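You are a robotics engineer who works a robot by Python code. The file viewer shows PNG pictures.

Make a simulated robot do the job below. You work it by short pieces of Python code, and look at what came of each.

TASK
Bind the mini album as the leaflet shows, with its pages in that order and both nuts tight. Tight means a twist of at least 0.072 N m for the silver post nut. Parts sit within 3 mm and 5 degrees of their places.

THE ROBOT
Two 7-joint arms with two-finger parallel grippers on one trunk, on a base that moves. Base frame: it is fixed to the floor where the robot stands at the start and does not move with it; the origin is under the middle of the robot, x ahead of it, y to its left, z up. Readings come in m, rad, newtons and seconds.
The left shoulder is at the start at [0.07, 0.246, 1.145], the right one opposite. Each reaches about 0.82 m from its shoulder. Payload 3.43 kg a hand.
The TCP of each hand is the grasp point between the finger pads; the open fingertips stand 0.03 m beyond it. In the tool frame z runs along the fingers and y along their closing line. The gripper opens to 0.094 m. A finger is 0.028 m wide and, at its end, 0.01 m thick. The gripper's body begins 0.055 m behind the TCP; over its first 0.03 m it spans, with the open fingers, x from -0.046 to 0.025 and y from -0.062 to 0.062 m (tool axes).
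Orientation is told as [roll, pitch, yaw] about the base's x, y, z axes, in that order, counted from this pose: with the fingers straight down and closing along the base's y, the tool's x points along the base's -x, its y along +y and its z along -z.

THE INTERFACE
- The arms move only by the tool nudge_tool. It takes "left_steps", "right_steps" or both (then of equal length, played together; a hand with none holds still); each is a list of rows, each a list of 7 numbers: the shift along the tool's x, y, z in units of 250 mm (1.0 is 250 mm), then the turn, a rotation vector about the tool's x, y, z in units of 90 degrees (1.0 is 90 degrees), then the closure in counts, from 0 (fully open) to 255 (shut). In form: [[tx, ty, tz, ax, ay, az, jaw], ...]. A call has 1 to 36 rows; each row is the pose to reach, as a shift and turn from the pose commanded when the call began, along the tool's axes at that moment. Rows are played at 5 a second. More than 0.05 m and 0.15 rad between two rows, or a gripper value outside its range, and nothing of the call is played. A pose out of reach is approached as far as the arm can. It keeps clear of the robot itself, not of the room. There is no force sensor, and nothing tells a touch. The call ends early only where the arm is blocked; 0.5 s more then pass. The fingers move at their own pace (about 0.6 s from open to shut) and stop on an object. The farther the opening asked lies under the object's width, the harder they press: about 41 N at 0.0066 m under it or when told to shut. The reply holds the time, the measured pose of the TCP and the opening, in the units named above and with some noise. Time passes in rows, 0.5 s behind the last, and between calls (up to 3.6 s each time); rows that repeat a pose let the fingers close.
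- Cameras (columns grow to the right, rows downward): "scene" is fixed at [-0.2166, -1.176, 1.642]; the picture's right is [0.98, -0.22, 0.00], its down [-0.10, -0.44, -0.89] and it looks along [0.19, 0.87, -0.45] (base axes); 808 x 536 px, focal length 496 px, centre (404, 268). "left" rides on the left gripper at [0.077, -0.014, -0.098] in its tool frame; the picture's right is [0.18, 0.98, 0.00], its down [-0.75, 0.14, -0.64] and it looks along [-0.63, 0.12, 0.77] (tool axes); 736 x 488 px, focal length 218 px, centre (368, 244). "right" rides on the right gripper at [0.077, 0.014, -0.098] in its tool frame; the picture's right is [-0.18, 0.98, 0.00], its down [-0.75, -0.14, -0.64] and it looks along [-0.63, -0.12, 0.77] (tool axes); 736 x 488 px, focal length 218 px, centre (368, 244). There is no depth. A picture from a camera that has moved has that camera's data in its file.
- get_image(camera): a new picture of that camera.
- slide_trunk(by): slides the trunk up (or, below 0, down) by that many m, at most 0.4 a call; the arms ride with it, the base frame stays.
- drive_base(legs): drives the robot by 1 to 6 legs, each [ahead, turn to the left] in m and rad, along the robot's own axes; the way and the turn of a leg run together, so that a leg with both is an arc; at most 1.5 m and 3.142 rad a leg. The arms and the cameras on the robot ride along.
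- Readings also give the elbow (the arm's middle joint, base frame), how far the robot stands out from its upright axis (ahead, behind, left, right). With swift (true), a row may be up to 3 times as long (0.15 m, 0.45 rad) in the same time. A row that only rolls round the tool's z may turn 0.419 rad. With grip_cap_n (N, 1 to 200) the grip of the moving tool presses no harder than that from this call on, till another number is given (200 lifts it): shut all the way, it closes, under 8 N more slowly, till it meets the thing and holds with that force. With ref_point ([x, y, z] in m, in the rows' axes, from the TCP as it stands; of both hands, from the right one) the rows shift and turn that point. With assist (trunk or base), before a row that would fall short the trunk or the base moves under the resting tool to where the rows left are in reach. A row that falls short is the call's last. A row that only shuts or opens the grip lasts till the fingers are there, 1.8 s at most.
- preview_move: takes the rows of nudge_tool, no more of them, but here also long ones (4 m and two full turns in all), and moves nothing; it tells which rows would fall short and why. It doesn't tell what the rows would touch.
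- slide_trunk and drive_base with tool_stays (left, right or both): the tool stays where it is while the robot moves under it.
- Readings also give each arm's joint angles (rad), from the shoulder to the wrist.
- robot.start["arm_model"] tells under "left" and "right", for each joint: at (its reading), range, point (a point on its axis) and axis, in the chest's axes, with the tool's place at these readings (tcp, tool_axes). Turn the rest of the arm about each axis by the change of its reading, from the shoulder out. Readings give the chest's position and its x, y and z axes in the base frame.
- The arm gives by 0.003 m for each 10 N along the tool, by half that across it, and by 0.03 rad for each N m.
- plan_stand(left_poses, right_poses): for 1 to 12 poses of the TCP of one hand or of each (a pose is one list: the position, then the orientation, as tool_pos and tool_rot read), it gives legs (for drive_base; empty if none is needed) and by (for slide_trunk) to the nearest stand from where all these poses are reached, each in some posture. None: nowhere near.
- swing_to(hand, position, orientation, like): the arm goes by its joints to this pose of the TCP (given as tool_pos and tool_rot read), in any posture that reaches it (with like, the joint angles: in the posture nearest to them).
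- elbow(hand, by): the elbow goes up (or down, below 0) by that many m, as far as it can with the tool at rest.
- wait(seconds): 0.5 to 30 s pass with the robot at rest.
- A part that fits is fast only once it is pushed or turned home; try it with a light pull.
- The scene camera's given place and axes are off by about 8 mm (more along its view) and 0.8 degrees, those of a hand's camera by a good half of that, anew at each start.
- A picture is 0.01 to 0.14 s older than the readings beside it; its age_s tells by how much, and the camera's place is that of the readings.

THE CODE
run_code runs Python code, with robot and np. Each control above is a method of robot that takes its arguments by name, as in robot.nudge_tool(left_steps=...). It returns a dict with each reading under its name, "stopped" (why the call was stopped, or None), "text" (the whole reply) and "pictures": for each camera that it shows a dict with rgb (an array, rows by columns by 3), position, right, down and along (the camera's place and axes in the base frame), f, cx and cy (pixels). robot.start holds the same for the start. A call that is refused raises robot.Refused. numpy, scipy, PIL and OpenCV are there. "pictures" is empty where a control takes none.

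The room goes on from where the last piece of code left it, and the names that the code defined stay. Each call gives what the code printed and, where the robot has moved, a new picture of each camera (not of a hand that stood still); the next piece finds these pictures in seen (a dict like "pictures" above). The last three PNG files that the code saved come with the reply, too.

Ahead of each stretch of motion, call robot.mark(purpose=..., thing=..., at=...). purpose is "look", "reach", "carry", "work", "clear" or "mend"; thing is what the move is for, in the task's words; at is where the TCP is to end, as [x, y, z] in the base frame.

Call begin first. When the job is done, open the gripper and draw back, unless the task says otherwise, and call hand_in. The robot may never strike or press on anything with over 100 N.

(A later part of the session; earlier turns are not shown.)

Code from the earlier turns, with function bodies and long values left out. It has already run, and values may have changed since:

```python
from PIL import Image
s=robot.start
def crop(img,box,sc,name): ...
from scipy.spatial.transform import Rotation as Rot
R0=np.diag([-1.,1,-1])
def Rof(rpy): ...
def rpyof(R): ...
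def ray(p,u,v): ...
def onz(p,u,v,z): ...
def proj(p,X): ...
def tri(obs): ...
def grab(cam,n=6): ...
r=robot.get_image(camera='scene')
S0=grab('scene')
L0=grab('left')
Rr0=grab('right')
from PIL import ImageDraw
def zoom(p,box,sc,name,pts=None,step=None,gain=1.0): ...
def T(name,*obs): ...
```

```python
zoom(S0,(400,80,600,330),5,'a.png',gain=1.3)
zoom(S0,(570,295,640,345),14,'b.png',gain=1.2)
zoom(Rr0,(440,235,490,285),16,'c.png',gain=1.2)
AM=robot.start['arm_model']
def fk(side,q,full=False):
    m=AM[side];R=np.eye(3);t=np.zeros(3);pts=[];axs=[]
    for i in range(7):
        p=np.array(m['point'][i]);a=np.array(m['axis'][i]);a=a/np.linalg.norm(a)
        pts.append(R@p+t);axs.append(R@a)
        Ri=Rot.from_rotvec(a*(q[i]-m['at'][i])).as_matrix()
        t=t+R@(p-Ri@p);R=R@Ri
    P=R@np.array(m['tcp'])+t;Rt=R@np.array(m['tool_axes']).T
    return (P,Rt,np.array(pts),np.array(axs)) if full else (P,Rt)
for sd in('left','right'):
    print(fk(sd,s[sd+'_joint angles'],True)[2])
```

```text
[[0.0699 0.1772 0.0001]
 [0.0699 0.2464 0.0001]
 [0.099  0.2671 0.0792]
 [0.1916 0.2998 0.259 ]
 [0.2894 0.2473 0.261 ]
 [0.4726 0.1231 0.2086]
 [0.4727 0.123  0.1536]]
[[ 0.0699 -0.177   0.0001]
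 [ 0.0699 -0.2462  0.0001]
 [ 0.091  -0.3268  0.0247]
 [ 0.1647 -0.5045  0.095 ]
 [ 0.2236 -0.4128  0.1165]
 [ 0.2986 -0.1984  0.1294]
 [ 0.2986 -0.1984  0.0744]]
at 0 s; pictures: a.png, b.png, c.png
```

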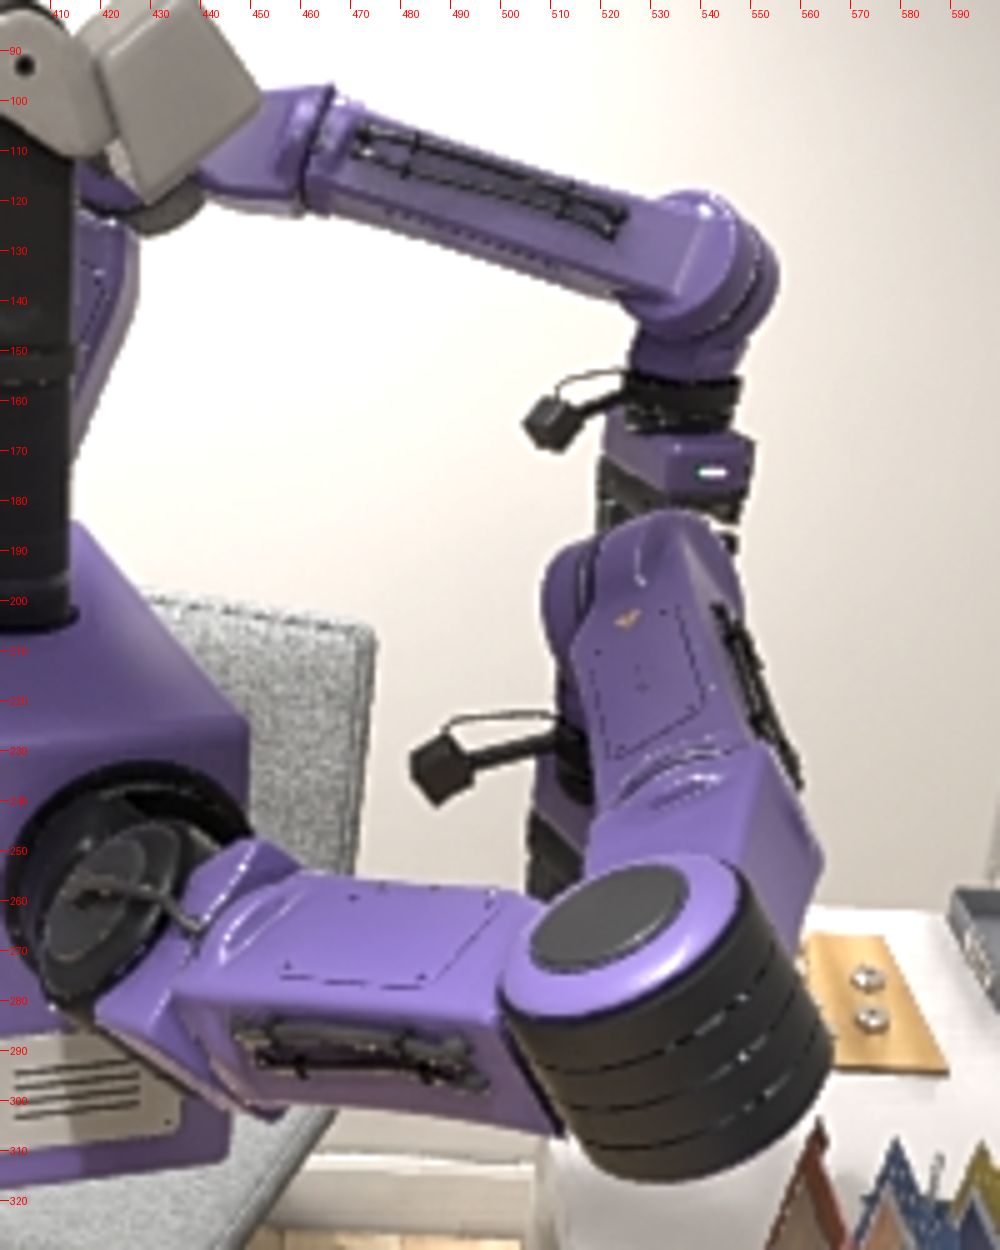

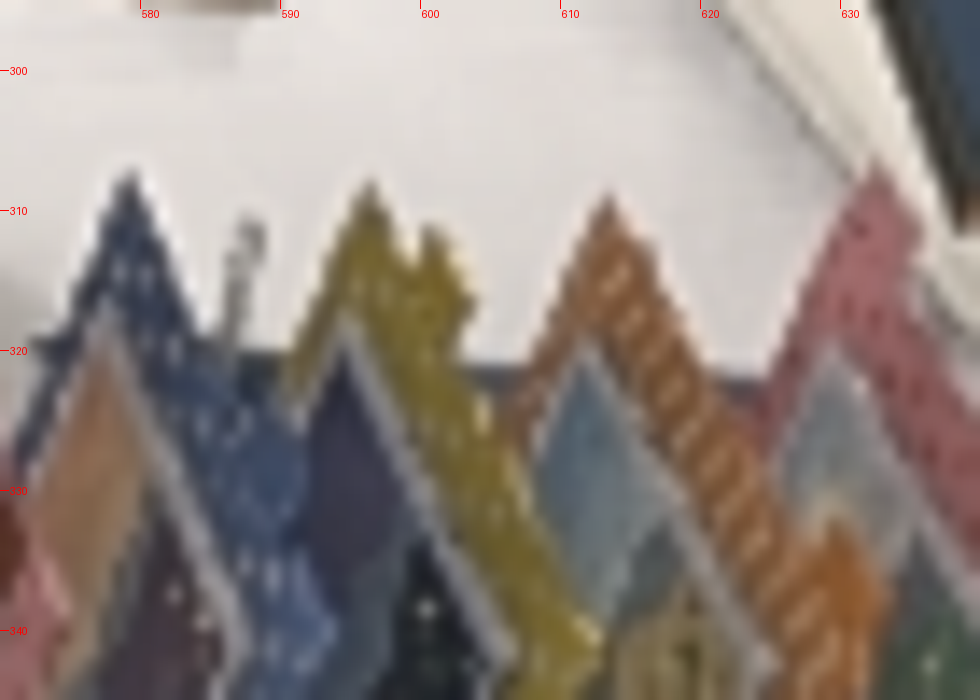

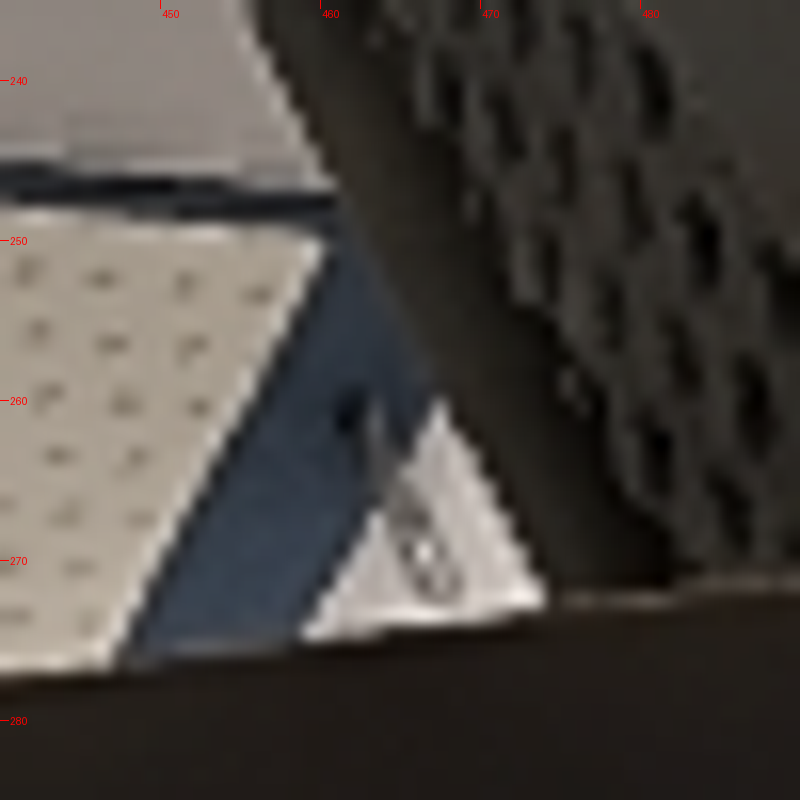

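```python
TH=np.radians(-18.0)
U=np.array([np.cos(TH),np.sin(TH),0]);V=np.array([-np.sin(TH),np.cos(TH),0]);Z=np.array([0,0,1.])
RT=np.stack([U,V,Z],1)   # table->base
tb=lambda X: np.array(X)@RT
bt=lambda X: np.array(X)@RT.T
Pr=np.array(s['right_tool_pos']);Rr=Rof(s['right_tool_rot'])
for uv in[(183,370),(200,320),(545,266),(599,337),(585,346),(195,377),(122,487),(717,487),(165,405),(620,372),(293,202),(458,172)]:
    o,d=ray(Rr0,*uv);o=Rr.T@(o-Pr);d=Rr.T@d
    print(uv,o+d*(0.025-o[0])/d[0], o+d*(0.014-o[0])/d[0])
print('chair',[onz(Rr0,u,v,0.03) for u,v in[(545,28),(568,97)]], 'base',[onz(Rr0,u,v,0.2) for u,v in[(393,65),(452,50),(345,20),(485,0)]])
print('table edge',[tb(onz(Rr0,u,v,0.80)) for u,v in[(0,96),(300,137),(725,197)]])
print('legs',[tb(onz(Rr0,u,v,0.0)) for u,v in[(160,79),(498,130)]])
print('cover',[tb(onz(L0,u,v,0.803)) for u,v in[(199.5,121),(295.5,167.5),(196.5,191.5)]],tb(onz(Rr0,397.7,241,.803)),tb(onz(Rr0,462.5,260.5,.803)))
print('post top',tb(tri([(Rr0,467.5,271.5),(S0,588,311.5)])[0]))
for nm,uv in dict(pk_top=(574,338),pk_bot=(553,392),bl_top=(593.5,340),bl_bot=(570,394.5),or_top=(633,337),or_bot=(607,396.5),gr_top=(671,343),gr_bot=(642,398),cv_top=(694,342),cv_bot=(661,400.5)).items():
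    o,d=ray(S0,*uv);o=tb(o);d=tb(d);print(nm,o+d*(-0.197-o[1])/d[1])
```

```text
(183, 370) [ 0.025  -0.0438 -0.0766] [ 0.014  -0.0563 -0.0719]
(200, 320) [ 0.025  -0.0485 -0.0621] [ 0.014  -0.0621 -0.0542]
(545, 266) [ 0.025   0.0527 -0.0573] [ 0.014   0.0613 -0.0483]
(599, 337) [ 0.025   0.0514 -0.0769] [ 0.014   0.0597 -0.0722]
(585, 346) [ 0.025   0.0478 -0.0784] [ 0.014   0.0553 -0.074 ]
(195, 377) [ 0.025  -0.039  -0.0785] [ 0.014  -0.0505 -0.0742]
(122, 487) [ 0.025  -0.0418 -0.0965] [ 0.014  -0.0538 -0.0961]
(717, 487) [ 0.025   0.0506 -0.0971] [ 0.014   0.0587 -0.0968]
(165, 405) [ 0.025 -0.043 -0.084] [ 0.014  -0.0553 -0.0809]
(620, 372) [ 0.025   0.0502 -0.0833] [ 0.014   0.0582 -0.08  ]
(293, 202) [ 0.025  -0.0377  0.0077] [ 0.014  -0.0489  0.0309]
(458, 172) [0.025  0.0504 0.0091] [0.014  0.0584 0.0326]
chair [array([0.2505, 0.4899, 0.03  ]), array([0.5032, 0.6611, 0.03  ])] base [array([ 0.248 , -0.1005,  0.2   ]), array([0.2457, 0.0994, 0.2   ]), array([ 0.1105, -0.2374,  0.2   ]), array([0.1474, 0.1912, 0.2   ])]
table edge [array([ 0.3763, -0.6346,  0.8   ]), array([ 0.3763, -0.2042,  0.8   ]), array([0.3798, 0.6072, 0.8   ])]
legs [array([ 0.4423, -0.9928,  0.    ]), array([0.4429, 0.562 , 0.    ])]
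cover [array([ 0.5679, -0.0086,  0.803 ]), array([0.5677, 0.174 , 0.803 ]), array([ 0.7303, -0.0084,  0.803 ])] [ 0.5672 -0.0008  0.803 ] [0.6069 0.1685 0.803 ]
post top [0.5963 0.1602 0.8434]
pk_top [ 0.4584 -0.197   0.9786]
pk_bot [ 0.4322 -0.197   0.8157]
bl_top [ 0.5029 -0.197   0.976 ]
bl_bot [ 0.474  -0.197   0.8112]
or_top [ 0.5885 -0.197   0.9901]
or_bot [ 0.5625 -0.197   0.8124]
gr_top [ 0.6745 -0.197   0.9794]
gr_bot [ 0.645  -0.197   0.8146]
cv_top [ 0.7232 -0.197   0.9854]
cv_bot [ 0.6904 -0.197   0.8107]
at 0 s; pictures: none, as the robot has not moved
```

```python
from scipy.optimize import least_squares
RNG=np.array(AM['left']['range'])
def ik(side,P,R,q0,w=0.02,qref=None,it=60):
    q=np.array(q0,float);qref=q.copy() if qref is None else np.array(qref)
    for k in range(it):
        p,Rt,pts,ax=fk(side,q,True)
        e=np.r_[P-p,0.3*Rot.from_matrix(R@Rt.T).as_rotvec()]
        if np.linalg.norm(e)<2e-5:break
        J=np.vstack([np.cross(ax,p-pts).T,0.3*ax.T])
        free=np.ones(7,bool)
        for _ in range(3):
            Jf=J*free
            dq=Jf.T@np.linalg.solve(Jf@Jf.T+1e-4*np.eye(6),e)
            bad=((q+dq<RNG[:,0]+.02)&(dq<0))|((q+dq>RNG[:,1]-.02)&(dq>0))
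            if not (bad&free).any():break
            free&=~bad
        n=np.abs(dq).max()
        if n>.4:dq*=.4/n
        q=np.clip(q+dq,RNG[:,0]+.02,RNG[:,1]-.02)
    return q,np.linalg.norm(e)
def Rax(ax,deg): return Rot.from_rotvec(np.array(ax,float)*np.radians(deg)).as_matrix()
A_,B_,Z_=np.eye(3)
def frame(x,z):
    x=np.array(x,float);z=np.array(z,float);z=z/np.linalg.norm(z);x=x-z*(x@z);x/=np.linalg.norm(x);return np.stack([x,np.cross(z,x),z],1)
Rrack=Rax(B_,10)@frame(-Z_,B_)
Rplace=Rax(B_,3)@Rax(A_,-12)@frame(B_,A_)
print(Rrack,Rplace)
def path(side,q,poses,chest,n=8,show=True):
    p,R=fk(side,q);p=p+chest
    for nm,P1,R1 in poses:
        rv=Rot.from_matrix(R1@R.T).as_rotvec();worst=0
        for t in np.linspace(0,1,n+1)[1:]:
            q,e=ik(side,p+(np.array(P1)-p)*t-chest,Rot.from_rotvec(rv*t).as_matrix()@R,q);worst=max(worst,e)
        p=np.array(P1);R=R1
        pts=fk(side,q,True)[2]+chest
        if show:print(f'{nm:10s}',np.round(q,2),'err %.4f %.4f'%(e,worst),'elbow',np.round(pts[3],3),'wrist',np.round(pts[5],3))
    return q
for chest in [np.array([0.13,0.06,1.145]),np.array([0.13,0.06,1.08])]:
    print(chest)
    ps=[('pre',[0.585,-0.27,0.99],Rrack),('orange',[0.585,-0.21,0.963],Rrack),('lift',[0.615,-0.21,1.16],Rrack),('over',[0.56,0.03,1.08],Rplace),('place',[0.56,0.025,0.865],Rplace),('back',[0.50,0.025,0.87],Rplace),('up',[0.5,0.0,1.1],Rplace),('pre',[0.715,-0.28,1.1],Rrack),('cover',[0.715,-0.215,0.97],Rrack),('lift',[0.745,-0.215,1.17],Rrack),('over',[0.56,0.03,1.08],Rplace),('place',[0.56,0.025,0.865],Rplace)]
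    path('right',s['right_joint angles'],ps,chest)
    ps=[('look',[0.62,0.16,0.95],R0),('sp1',[0.51,0.37,0.85],R0),('sp4',[0.52,0.52,0.85],R0),('post',[0.65,0.163,0.84],R0),('nut',[0.62,0.45,0.84],R0),('post2',[0.69,0.163,0.86],R0)]
    path('left',s['left_joint angles'],ps,chest)
print('seat',[tb(onz(L0,u,v,0.48)) for u,v in[(545,158),(500,45),(530,0)]],'back',[tb(onz(L0,u,v,0.95)) for u,v in[(680,243),(736,228)]])
```

```text
[[-0.1736 -0.9848  0.    ]
 [ 0.      0.      1.    ]
 [-0.9848  0.1736  0.    ]] [[-0.0109  0.0512  0.9986]
 [ 0.9781  0.2079  0.    ]
 [-0.2076  0.9768 -0.0523]]
[0.13  0.06  1.145]
pre        [ 2.2   1.13  0.23  1.5   1.02 -1.86 -1.51] err 0.0000 0.1486 elbow [ 0.322 -0.445  1.198] wrist [ 0.585 -0.46   0.99 ]
orange     [ 2.1   1.04  0.27  1.61  1.03 -1.68 -1.71] err 0.0000 0.0000 elbow [ 0.347 -0.431  1.198] wrist [ 0.585 -0.4    0.963]
lift       [ 2.64  1.06  0.23  1.65  1.01 -1.66 -1.24] err 0.0000 0.0000 elbow [ 0.296 -0.435  1.26 ] wrist [ 0.615 -0.4    1.16 ]
over       [ 2.91  2.14 -0.77  2.49  1.83 -1.01 -2.79] err 0.2015 0.2015 elbow [ 0.181 -0.419  0.972] wrist [ 0.339 -0.125  0.934]
place      [ 2.91  2.14 -0.91  2.37  2.14 -1.13 -2.79] err 0.1406 0.1780 elbow [ 0.177 -0.418  0.97 ] wrist [ 0.317 -0.124  0.885]
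back       [ 2.91  2.14 -1.06  2.42  2.11 -1.28 -2.79] err 0.1188 0.1376 elbow [ 0.173 -0.416  0.969] wrist [ 0.277 -0.107  0.89 ]
up         [ 2.91  2.37 -0.96  2.46  1.88 -1.28 -2.79] err 0.1735 0.1735 elbow [ 0.165 -0.372  0.923] wrist [ 0.303 -0.066  0.93 ]
pre        [ 1.89  0.86  0.71  0.88  1.27 -2.14 -0.97] err 0.0000 0.1447 elbow [ 0.4   -0.393  1.188] wrist [ 0.715 -0.47   1.1  ]
cover      [ 1.65  0.73  0.67  0.91  1.27 -1.97 -1.34] err 0.0000 0.0000 elbow [ 0.428 -0.366  1.141] wrist [ 0.715 -0.405  0.97 ]
lift       [ 2.01  0.74  0.71  0.9   1.24 -1.97 -0.95] err 0.0000 0.0000 elbow [ 0.415 -0.367  1.221] wrist [ 0.745 -0.405  1.17 ]
over       [ 0.69  0.72  1.6   2.41  2.65 -1.86 -2.68] err 0.1274 0.1274 elbow [ 0.351 -0.356  0.963] wrist [ 0.351 -0.02   0.974]
place      [ 0.53  0.53  1.6   2.02  2.74 -1.82 -2.73] err 0.0000 0.1119 elbow [ 0.334 -0.306  0.916] wrist [0.37  0.025 0.875]
look       [ 2.42  0.1   0.5   1.76 -0.28 -0.97  0.97] err 0.0000 0.0000 elbow [0.41  0.322 1.346] wrist [0.62 0.16 1.14]
sp1        [ 2.53  0.43 -0.06  2.22 -0.8  -0.45  0.69] err 0.0000 0.0000 elbow [0.376 0.428 1.342] wrist [0.51 0.37 1.04]
sp4        [ 2.67  0.81 -0.32  1.96 -0.77 -0.71  0.31] err 0.0000 0.0000 elbow [0.313 0.522 1.304] wrist [0.52 0.52 1.04]
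post       [ 2.1   0.04  0.45  1.56 -0.44 -0.82  0.95] err 0.0000 0.0000 elbow [0.463 0.306 1.269] wrist [0.65  0.163 1.03 ]
nut        [ 2.29  0.68  0.11  1.69 -0.65 -0.82  0.46] err 0.0000 0.0000 elbow [0.39  0.486 1.272] wrist [0.62 0.45 1.03]
post2      [ 2.06  0.05  0.48  1.38 -0.36 -0.97  0.9 ] err 0.0000 0.0000 elbow [0.469 0.308 1.257] wrist [0.69  0.163 1.05 ]
[0.13 0.06 1.08]
pre        [ 2.95  1.37  0.04  2.44  1.39  0.01 -2.87] err 0.2794 0.2794 elbow [ 0.24  -0.47   1.133] wrist [ 0.468 -0.237  1.05 ]
orange     [ 2.95  1.37  0.04  2.49  1.39  0.01 -2.88] err 0.2463 0.2749 elbow [ 0.24  -0.47   1.133] wrist [ 0.456 -0.225  1.05 ]
lift       [ 2.95  1.37  0.04  2.46  1.39  0.01 -2.88] err 0.2939 0.2939 elbow [ 0.24  -0.47   1.133] wrist [ 0.462 -0.232  1.05 ]
over       [ 0.08  1.14  2.53  2.32  1.84 -0.68 -2.29] err 0.2702 0.2702 elbow [ 0.236 -0.442  0.945] wrist [ 0.456 -0.19   0.913]
place      [ 0.05  0.75  2.07  1.99  1.84 -1.15 -2.29] err 0.1755 0.2549 elbow [ 0.225 -0.364  0.851] wrist [ 0.382 -0.084  0.75 ]
back       [ 0.05  0.86  1.99  2.1   1.84 -1.15 -2.29] err 0.1826 0.1826 elbow [ 0.222 -0.388  0.872] wrist [ 0.352 -0.099  0.761]
up         [ 0.32  0.7   1.88  2.1   1.84 -1.5  -2.29] err 0.2959 0.2959 elbow [ 0.283 -0.352  0.856] wrist [ 0.396 -0.039  0.811]
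pre        [ 1.91  0.93  0.98  0.9   1.05 -2.08 -0.81] err 0.0000 0.2708 elbow [ 0.387 -0.404  1.128] wrist [ 0.715 -0.47   1.1  ]
cover      [ 1.72  0.88  0.91  1.05  0.98 -1.84 -1.22] err 0.0000 0.0000 elbow [ 0.403 -0.395  1.093] wrist [ 0.715 -0.405  0.97 ]
lift       [ 1.99  0.78  1.    0.84  1.02 -1.94 -0.76] err 0.0000 0.0000 elbow [ 0.411 -0.371  1.157] wrist [ 0.745 -0.405  1.17 ]
over       [ 0.3   0.76  1.97  2.32  2.08 -1.36 -2.64] err 0.2191 0.2191 elbow [ 0.278 -0.365  0.864] wrist [ 0.381 -0.046  0.879]
place      [ 0.14  0.53  1.92  1.98  2.08 -1.46 -2.64] err 0.1055 0.2044 elbow [ 0.247 -0.308  0.82 ] wrist [0.363 0.004 0.775]
look       [ 2.54  0.15  0.54  1.74 -0.18 -1.15  0.99] err 0.0000 0.0000 elbow [0.384 0.333 1.304] wrist [0.62 0.16 1.14]
sp1        [ 2.77  0.54 -0.06  2.27 -0.71 -0.72  0.72] err 0.0000 0.0000 elbow [0.317 0.456 1.301] wrist [0.51 0.37 1.04]
sp4        [ 2.92  0.81 -0.37  2.01 -0.7  -0.93  0.35] err 0.0000 0.0000 elbow [0.268 0.523 1.262] wrist [0.52 0.52 1.04]
post       [ 2.25  0.1   0.5   1.62 -0.38 -0.96  0.97] err 0.0000 0.0000 elbow [0.442 0.322 1.241] wrist [0.65  0.163 1.03 ]
nut        [ 2.48  0.72  0.1   1.75 -0.61 -1.    0.52] err 0.0000 0.0000 elbow [0.358 0.495 1.236] wrist [0.62 0.45 1.03]
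post2      [ 2.19  0.09  0.53  1.43 -0.3  -1.1   0.93] err 0.0000 0.0000 elbow [0.451 0.319 1.227] wrist [0.69  0.163 1.05 ]
seat [array([0.2719, 0.8984, 0.48  ]), array([0.1449, 0.5178, 0.48  ]), array([0.0546, 0.5155, 0.48  ])] back [array([0.2914, 0.8607, 0.95  ]), array([0.2291, 0.9032, 0.95  ])]
at 0 s; pictures: none, as the robot has not moved
```

```python
rng=np.random.default_rng(0)
def fam(side,P,R,chest,hd=0,n=60):
    Rc=Rax(Z_,hd);out=[]
    for i in range(n):
        q0=RNG[:,0]+rng.random(7)*(RNG[:,1]-RNG[:,0])
        q,e=ik(side,Rc.T@(np.array(P)-chest),Rc.T@R,q0,it=40)
        if e<1e-3:
            pts=fk(side,q,True)[2]@Rc.T+chest
            out.append((q,pts[3],np.minimum(q-RNG[:,0],RNG[:,1]-q).min()))
    out.sort(key=lambda o:(o[0][5]>0,o[1][2]));return out
chest=np.array([0.11,0.08,1.145])
for nm,P,R in[('place',[0.56,0.025,0.865],Rplace),('orange',[0.585,-0.21,0.963],Rrack)]:
    print(nm)
    for q,el,mg in fam('right',P,R,chest,n=70): print(np.round(q,2),np.round(el,2),round(mg,2))
```

```text
place
[-0.29  0.17  2.43  2.03  1.95 -0.85  2.91] [ 0.12 -0.2   0.86] 0.09
[ 0.44  0.58  1.74  2.03  2.64 -1.66 -2.82] [ 0.29 -0.3   0.91] 0.18
[ 1.2   0.44  1.01  2.03 -2.84 -2.26 -2.08] [ 0.43 -0.27  1.03] 0.02
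[ 1.49  0.21  0.74  2.03 -2.38 -2.45 -1.64] [ 0.46 -0.21  1.1 ] 0.41
[-0.26  0.2   2.41  2.03 -1.63  0.9  -0.69] [ 0.13 -0.21  0.86] 0.16
[-0.04  0.4   2.19  2.03 -1.57  1.2  -0.7 ] [ 0.19 -0.26  0.87] 0.37
[ 0.56  0.59  1.62  2.03 -1.48  1.76 -0.67] [ 0.32 -0.3   0.93] 0.48
[ 0.77  0.58  1.42  2.03 -1.44  1.92 -0.65] [ 0.36 -0.3   0.96] 0.48
[ 0.99  0.53  1.21  2.03 -1.39  2.09 -0.62] [ 0.39 -0.29  0.99] 0.48
[ 1.1   0.49  1.11  2.03 -1.36  2.18 -0.59] [ 0.41 -0.28  1.01] 0.48
[ 1.11  0.48  1.09  2.03 -1.36  2.19 -0.59] [ 0.41 -0.28  1.01] 0.48
[ 1.3   0.37  0.91  2.03 -1.28  2.34 -0.52] [ 0.44 -0.25  1.05] 0.48
[ 1.6   0.07  0.63  2.03 -0.97  2.48 -0.25] [ 0.47 -0.17  1.13] 0.38
[ 1.74 -0.14  0.52  2.03 -0.69  2.43  0.02] [ 0.46 -0.11  1.17] 0.26
orange
[ 0.88  1.27  1.91  1.48  0.4  -1.65 -1.25] [ 0.27 -0.43  1.08] 0.66
[ 0.93  1.28  1.85  1.48  0.42 -1.65 -1.27] [ 0.27 -0.43  1.08] 0.72
[ 1.66  1.23  0.92  1.48  0.71 -1.67 -1.46] [ 0.3  -0.43  1.14] 1.03
[ 1.81  1.18  0.72  1.48  0.81 -1.69 -1.51] [ 0.31 -0.43  1.15] 1.03
[ 2.06  0.93  0.22  1.48  1.2  -1.83 -1.67] [ 0.35 -0.39  1.2 ] 0.91
[ 2.06  0.92  0.21  1.48  1.21 -1.84 -1.67] [ 0.35 -0.39  1.2 ] 0.9
[0.48 1.18 2.44 1.48 2.33 1.69 1.02] [ 0.26 -0.43  1.04] 0.12
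[0.53 1.2  2.37 1.48 2.36 1.68 1.  ] [ 0.26 -0.43  1.05] 0.19
[1.31 1.28 1.37 1.48 2.71 1.65 0.79] [ 0.29 -0.44  1.11] 0.16
[1.48 1.26 1.15 1.48 2.77 1.65 0.74] [ 0.29 -0.43  1.12] 0.09
at 0 s; pictures: none, as the robot has not moved
```

```python
robot.mark(purpose="reach",thing="the album's pages and spacers on the table",at=[0.62,-0.03,1.163])
r=robot.drive_base(legs=[[0.06,0.10],[0.07,-0.414]])
print(r['text'])
```

```text
time_s: 3.0
left_tool_pos: [0.6191, -0.0413, 1.1634]
left_tool_rot: [0.002, 0.001, -0.329]
left_finger_gap: 0.0939
left_joint angles: [2.789, 0.239, 0.576, 1.639, 0.077, -1.595, 1.068]
left_elbow: [0.411, 0.2136, 1.4053]
right_tool_pos: [0.3491, -0.2889, 1.0858]
right_tool_rot: [0.001, 0.0, -0.33]
right_finger_gap: 0.0937
right_joint angles: [2.431, 1.189, 1.223, 2.463, 1.461, 1.991, -2.566]
right_elbow: [0.1241, -0.5364, 1.2402]
trunk travel left (down, up): [-0.725, 0.115]
robot x, y, heading: [0.1331, -0.0037, -0.332]
stands out: [0.532, 0.272, 0.371, 0.57]
chest position: [0.1315, -0.0056, 1.1456]
chest axes: [[0.946, -0.3241, -0.0002], [0.3241, 0.946, -0.0001], [0.0002, 0.0, 1.0]]
at 3 s; pictures: scene, right, left
```

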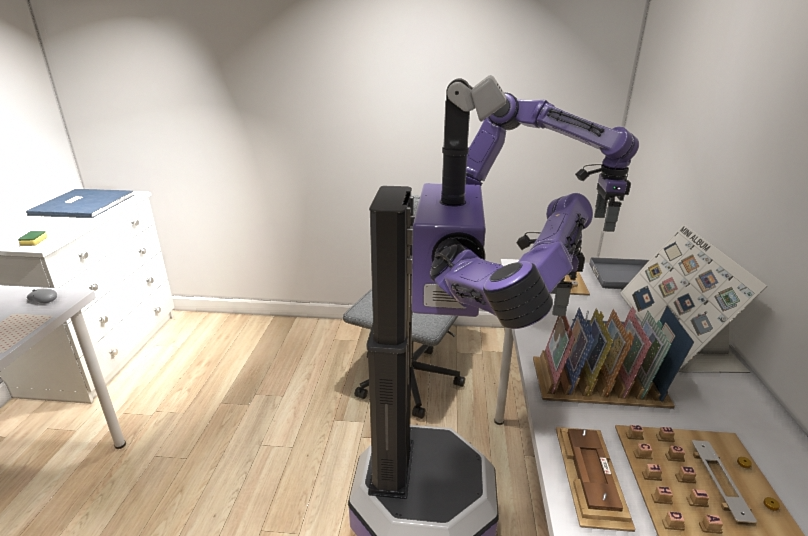

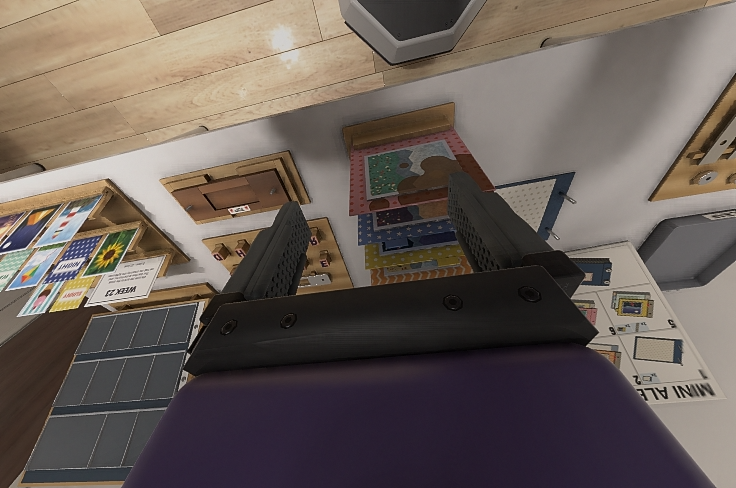

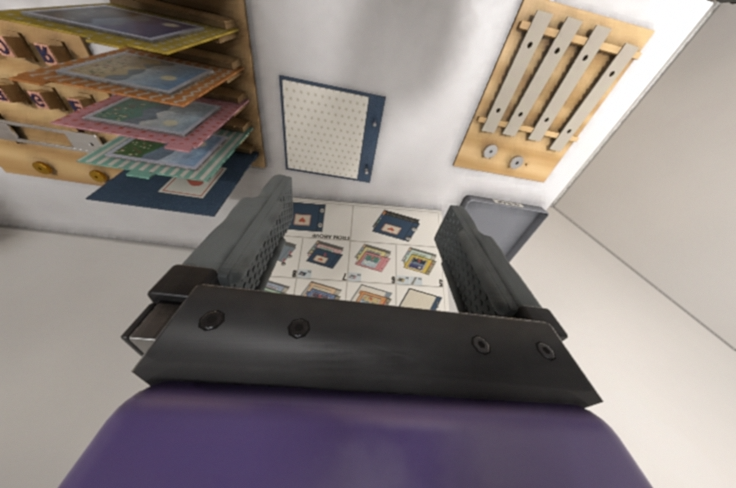

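```python
last=r
L1=grab('left');Rr1=grab('right');S1=grab('scene',3)
zoom(L1,(260,60,400,195),8,'a.png',gain=1.1)
im=Image.fromarray(Rr1['rgb']).crop((560,235,736,415)).rotate(180).resize((1232,1260),Image.BICUBIC);im.point(lambda v:min(255,int(v*1.4))).save('b.png')
im=Image.fromarray(L1['rgb']).crop((255,195,460,320)).rotate(180).resize((1435,875),Image.BICUBIC);im.point(lambda v:min(255,int(v*1.3))).save('c.png')
```

```text
at 3 s; pictures: a.png, b.png, c.png
```

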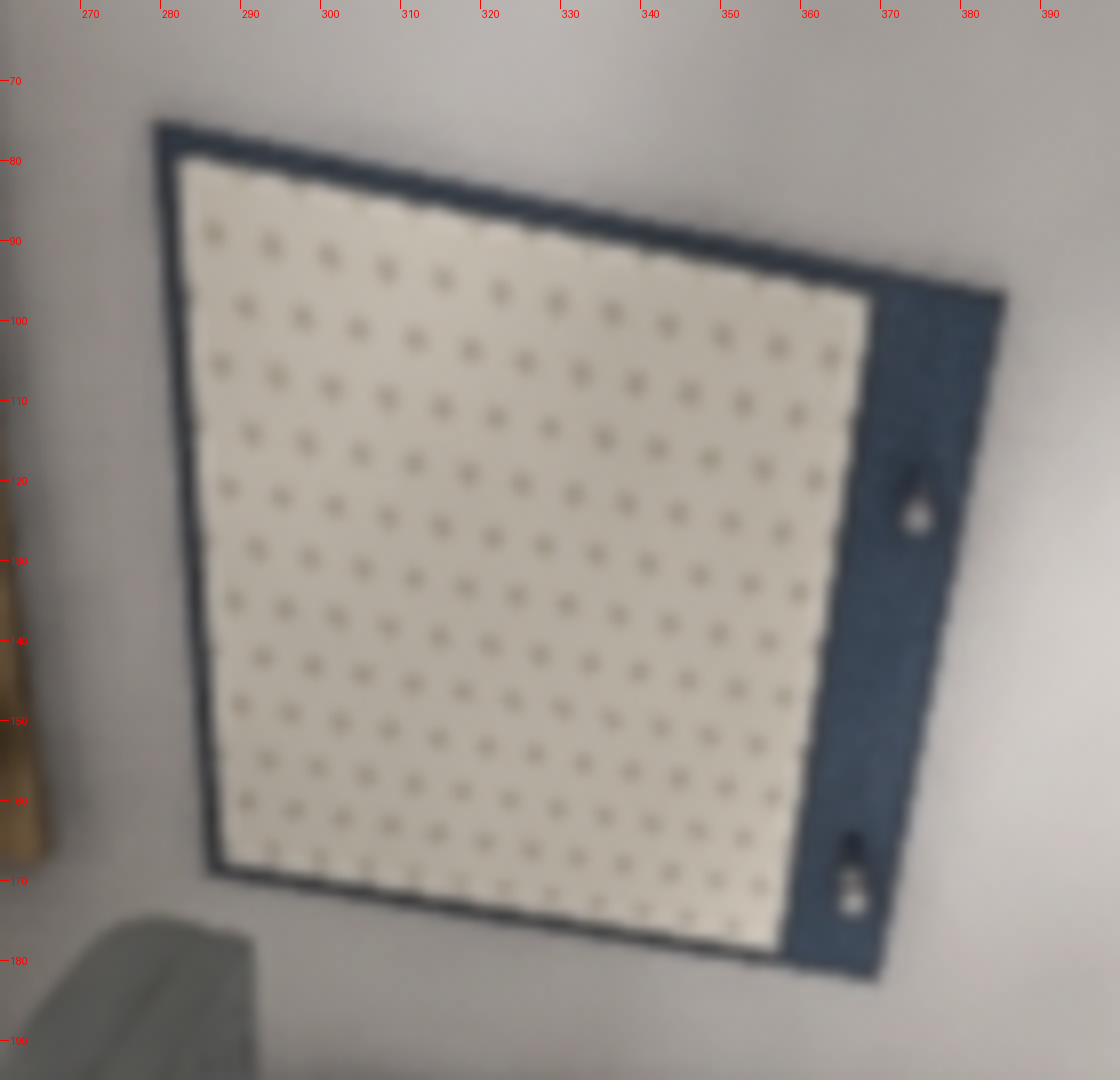

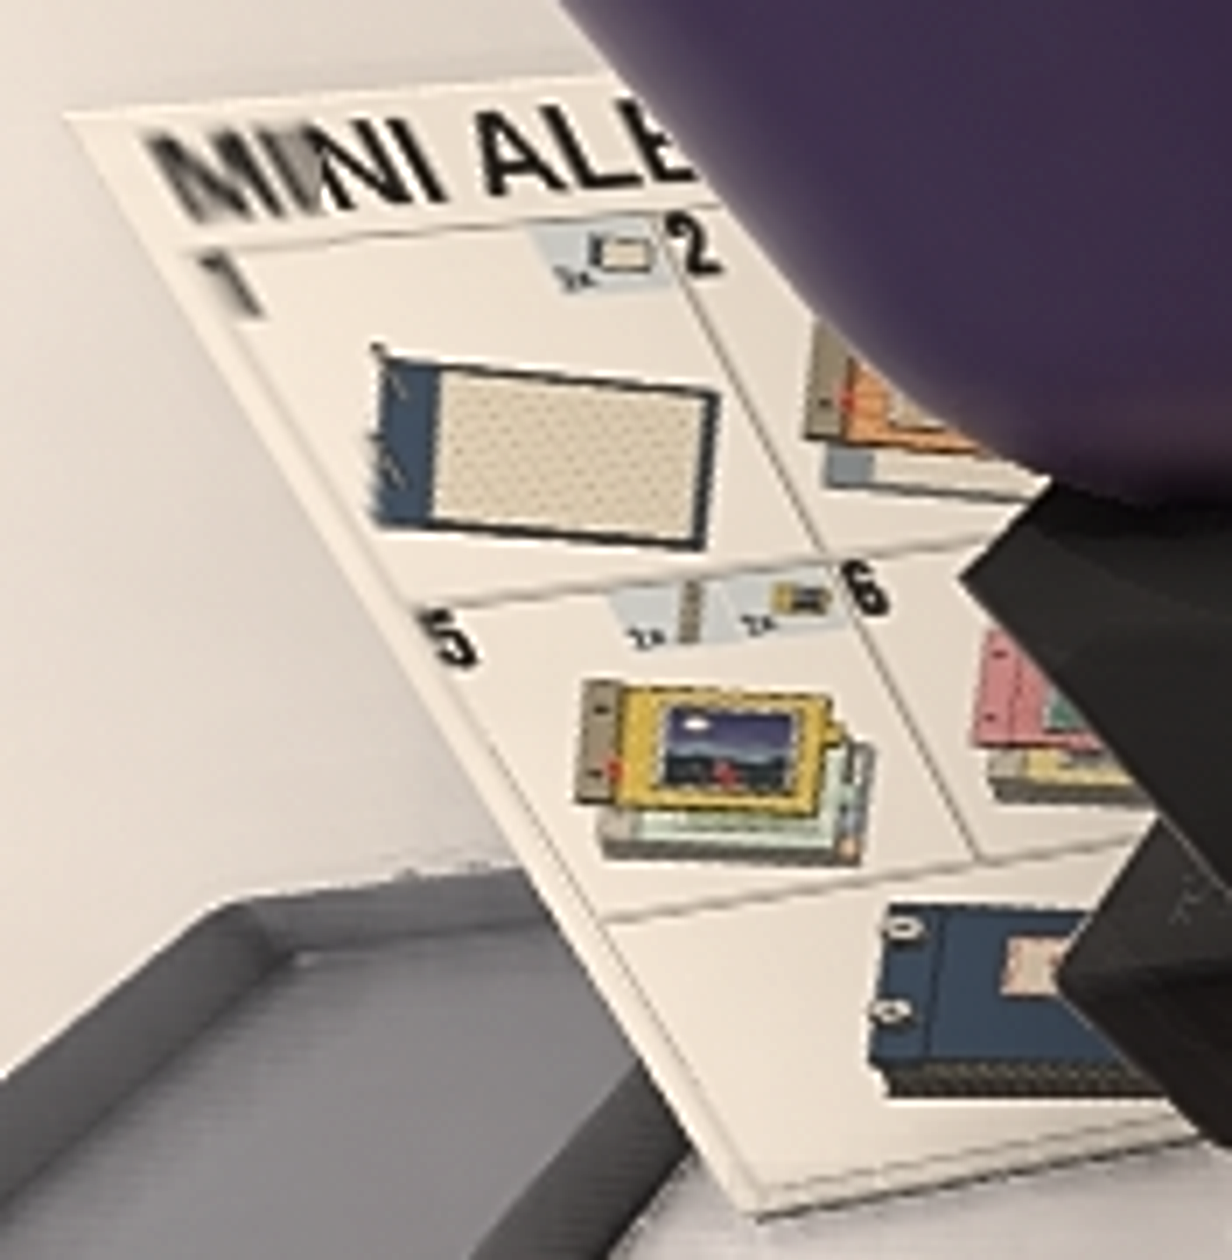

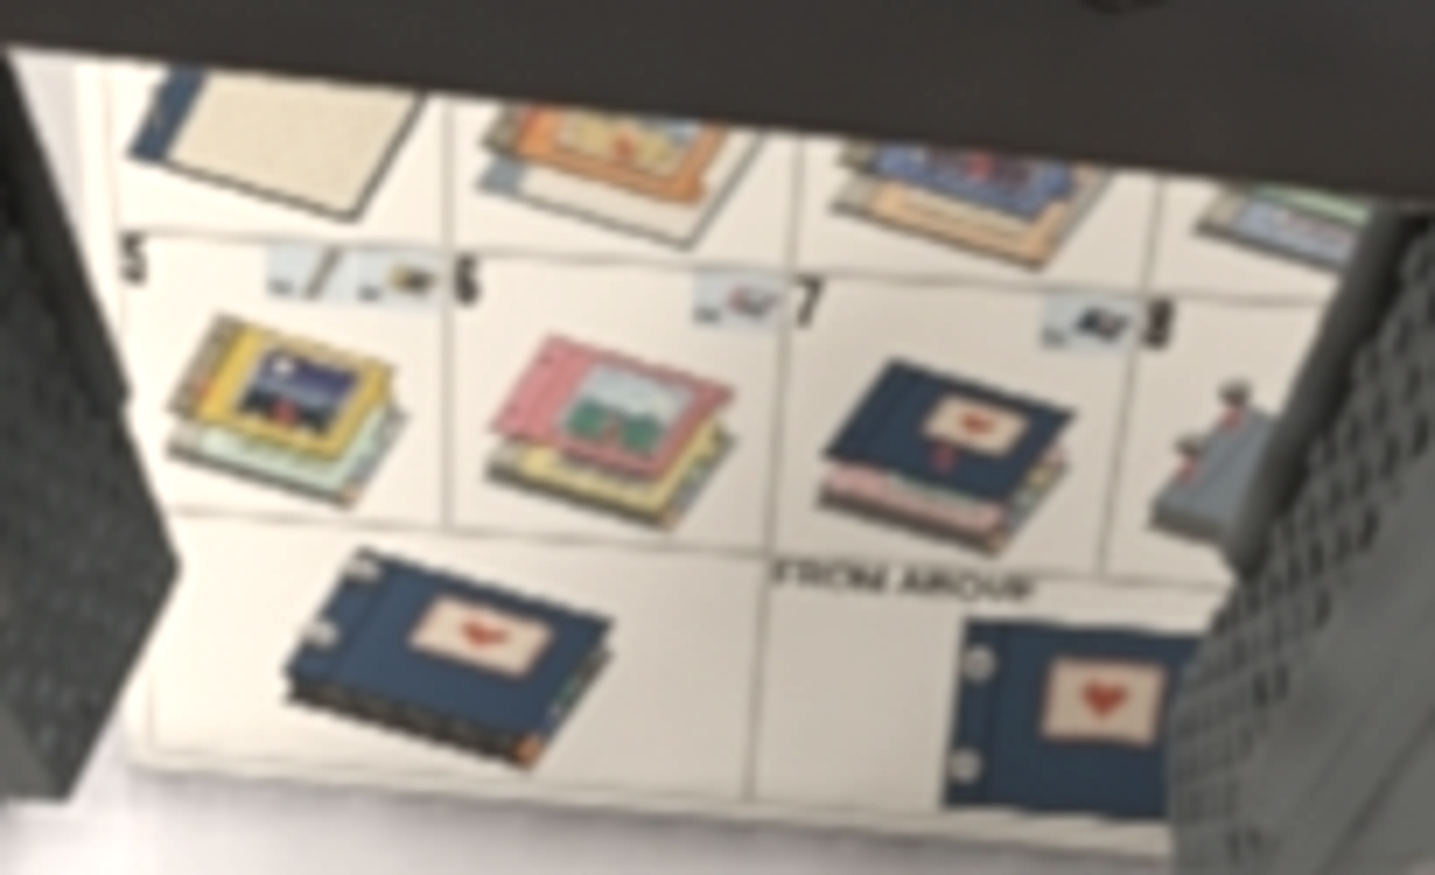

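```python
zoom(L1,(445,0,665,190),6,'a.png',gain=1.0)
zoom(L1,(10,0,275,225),5,'b.png',gain=1.4)
zoom(Rr1,(335,95,595,285),5,'c.png',gain=1.6)
```

```text
at 3 s; pictures: a.png, b.png, c.png
```

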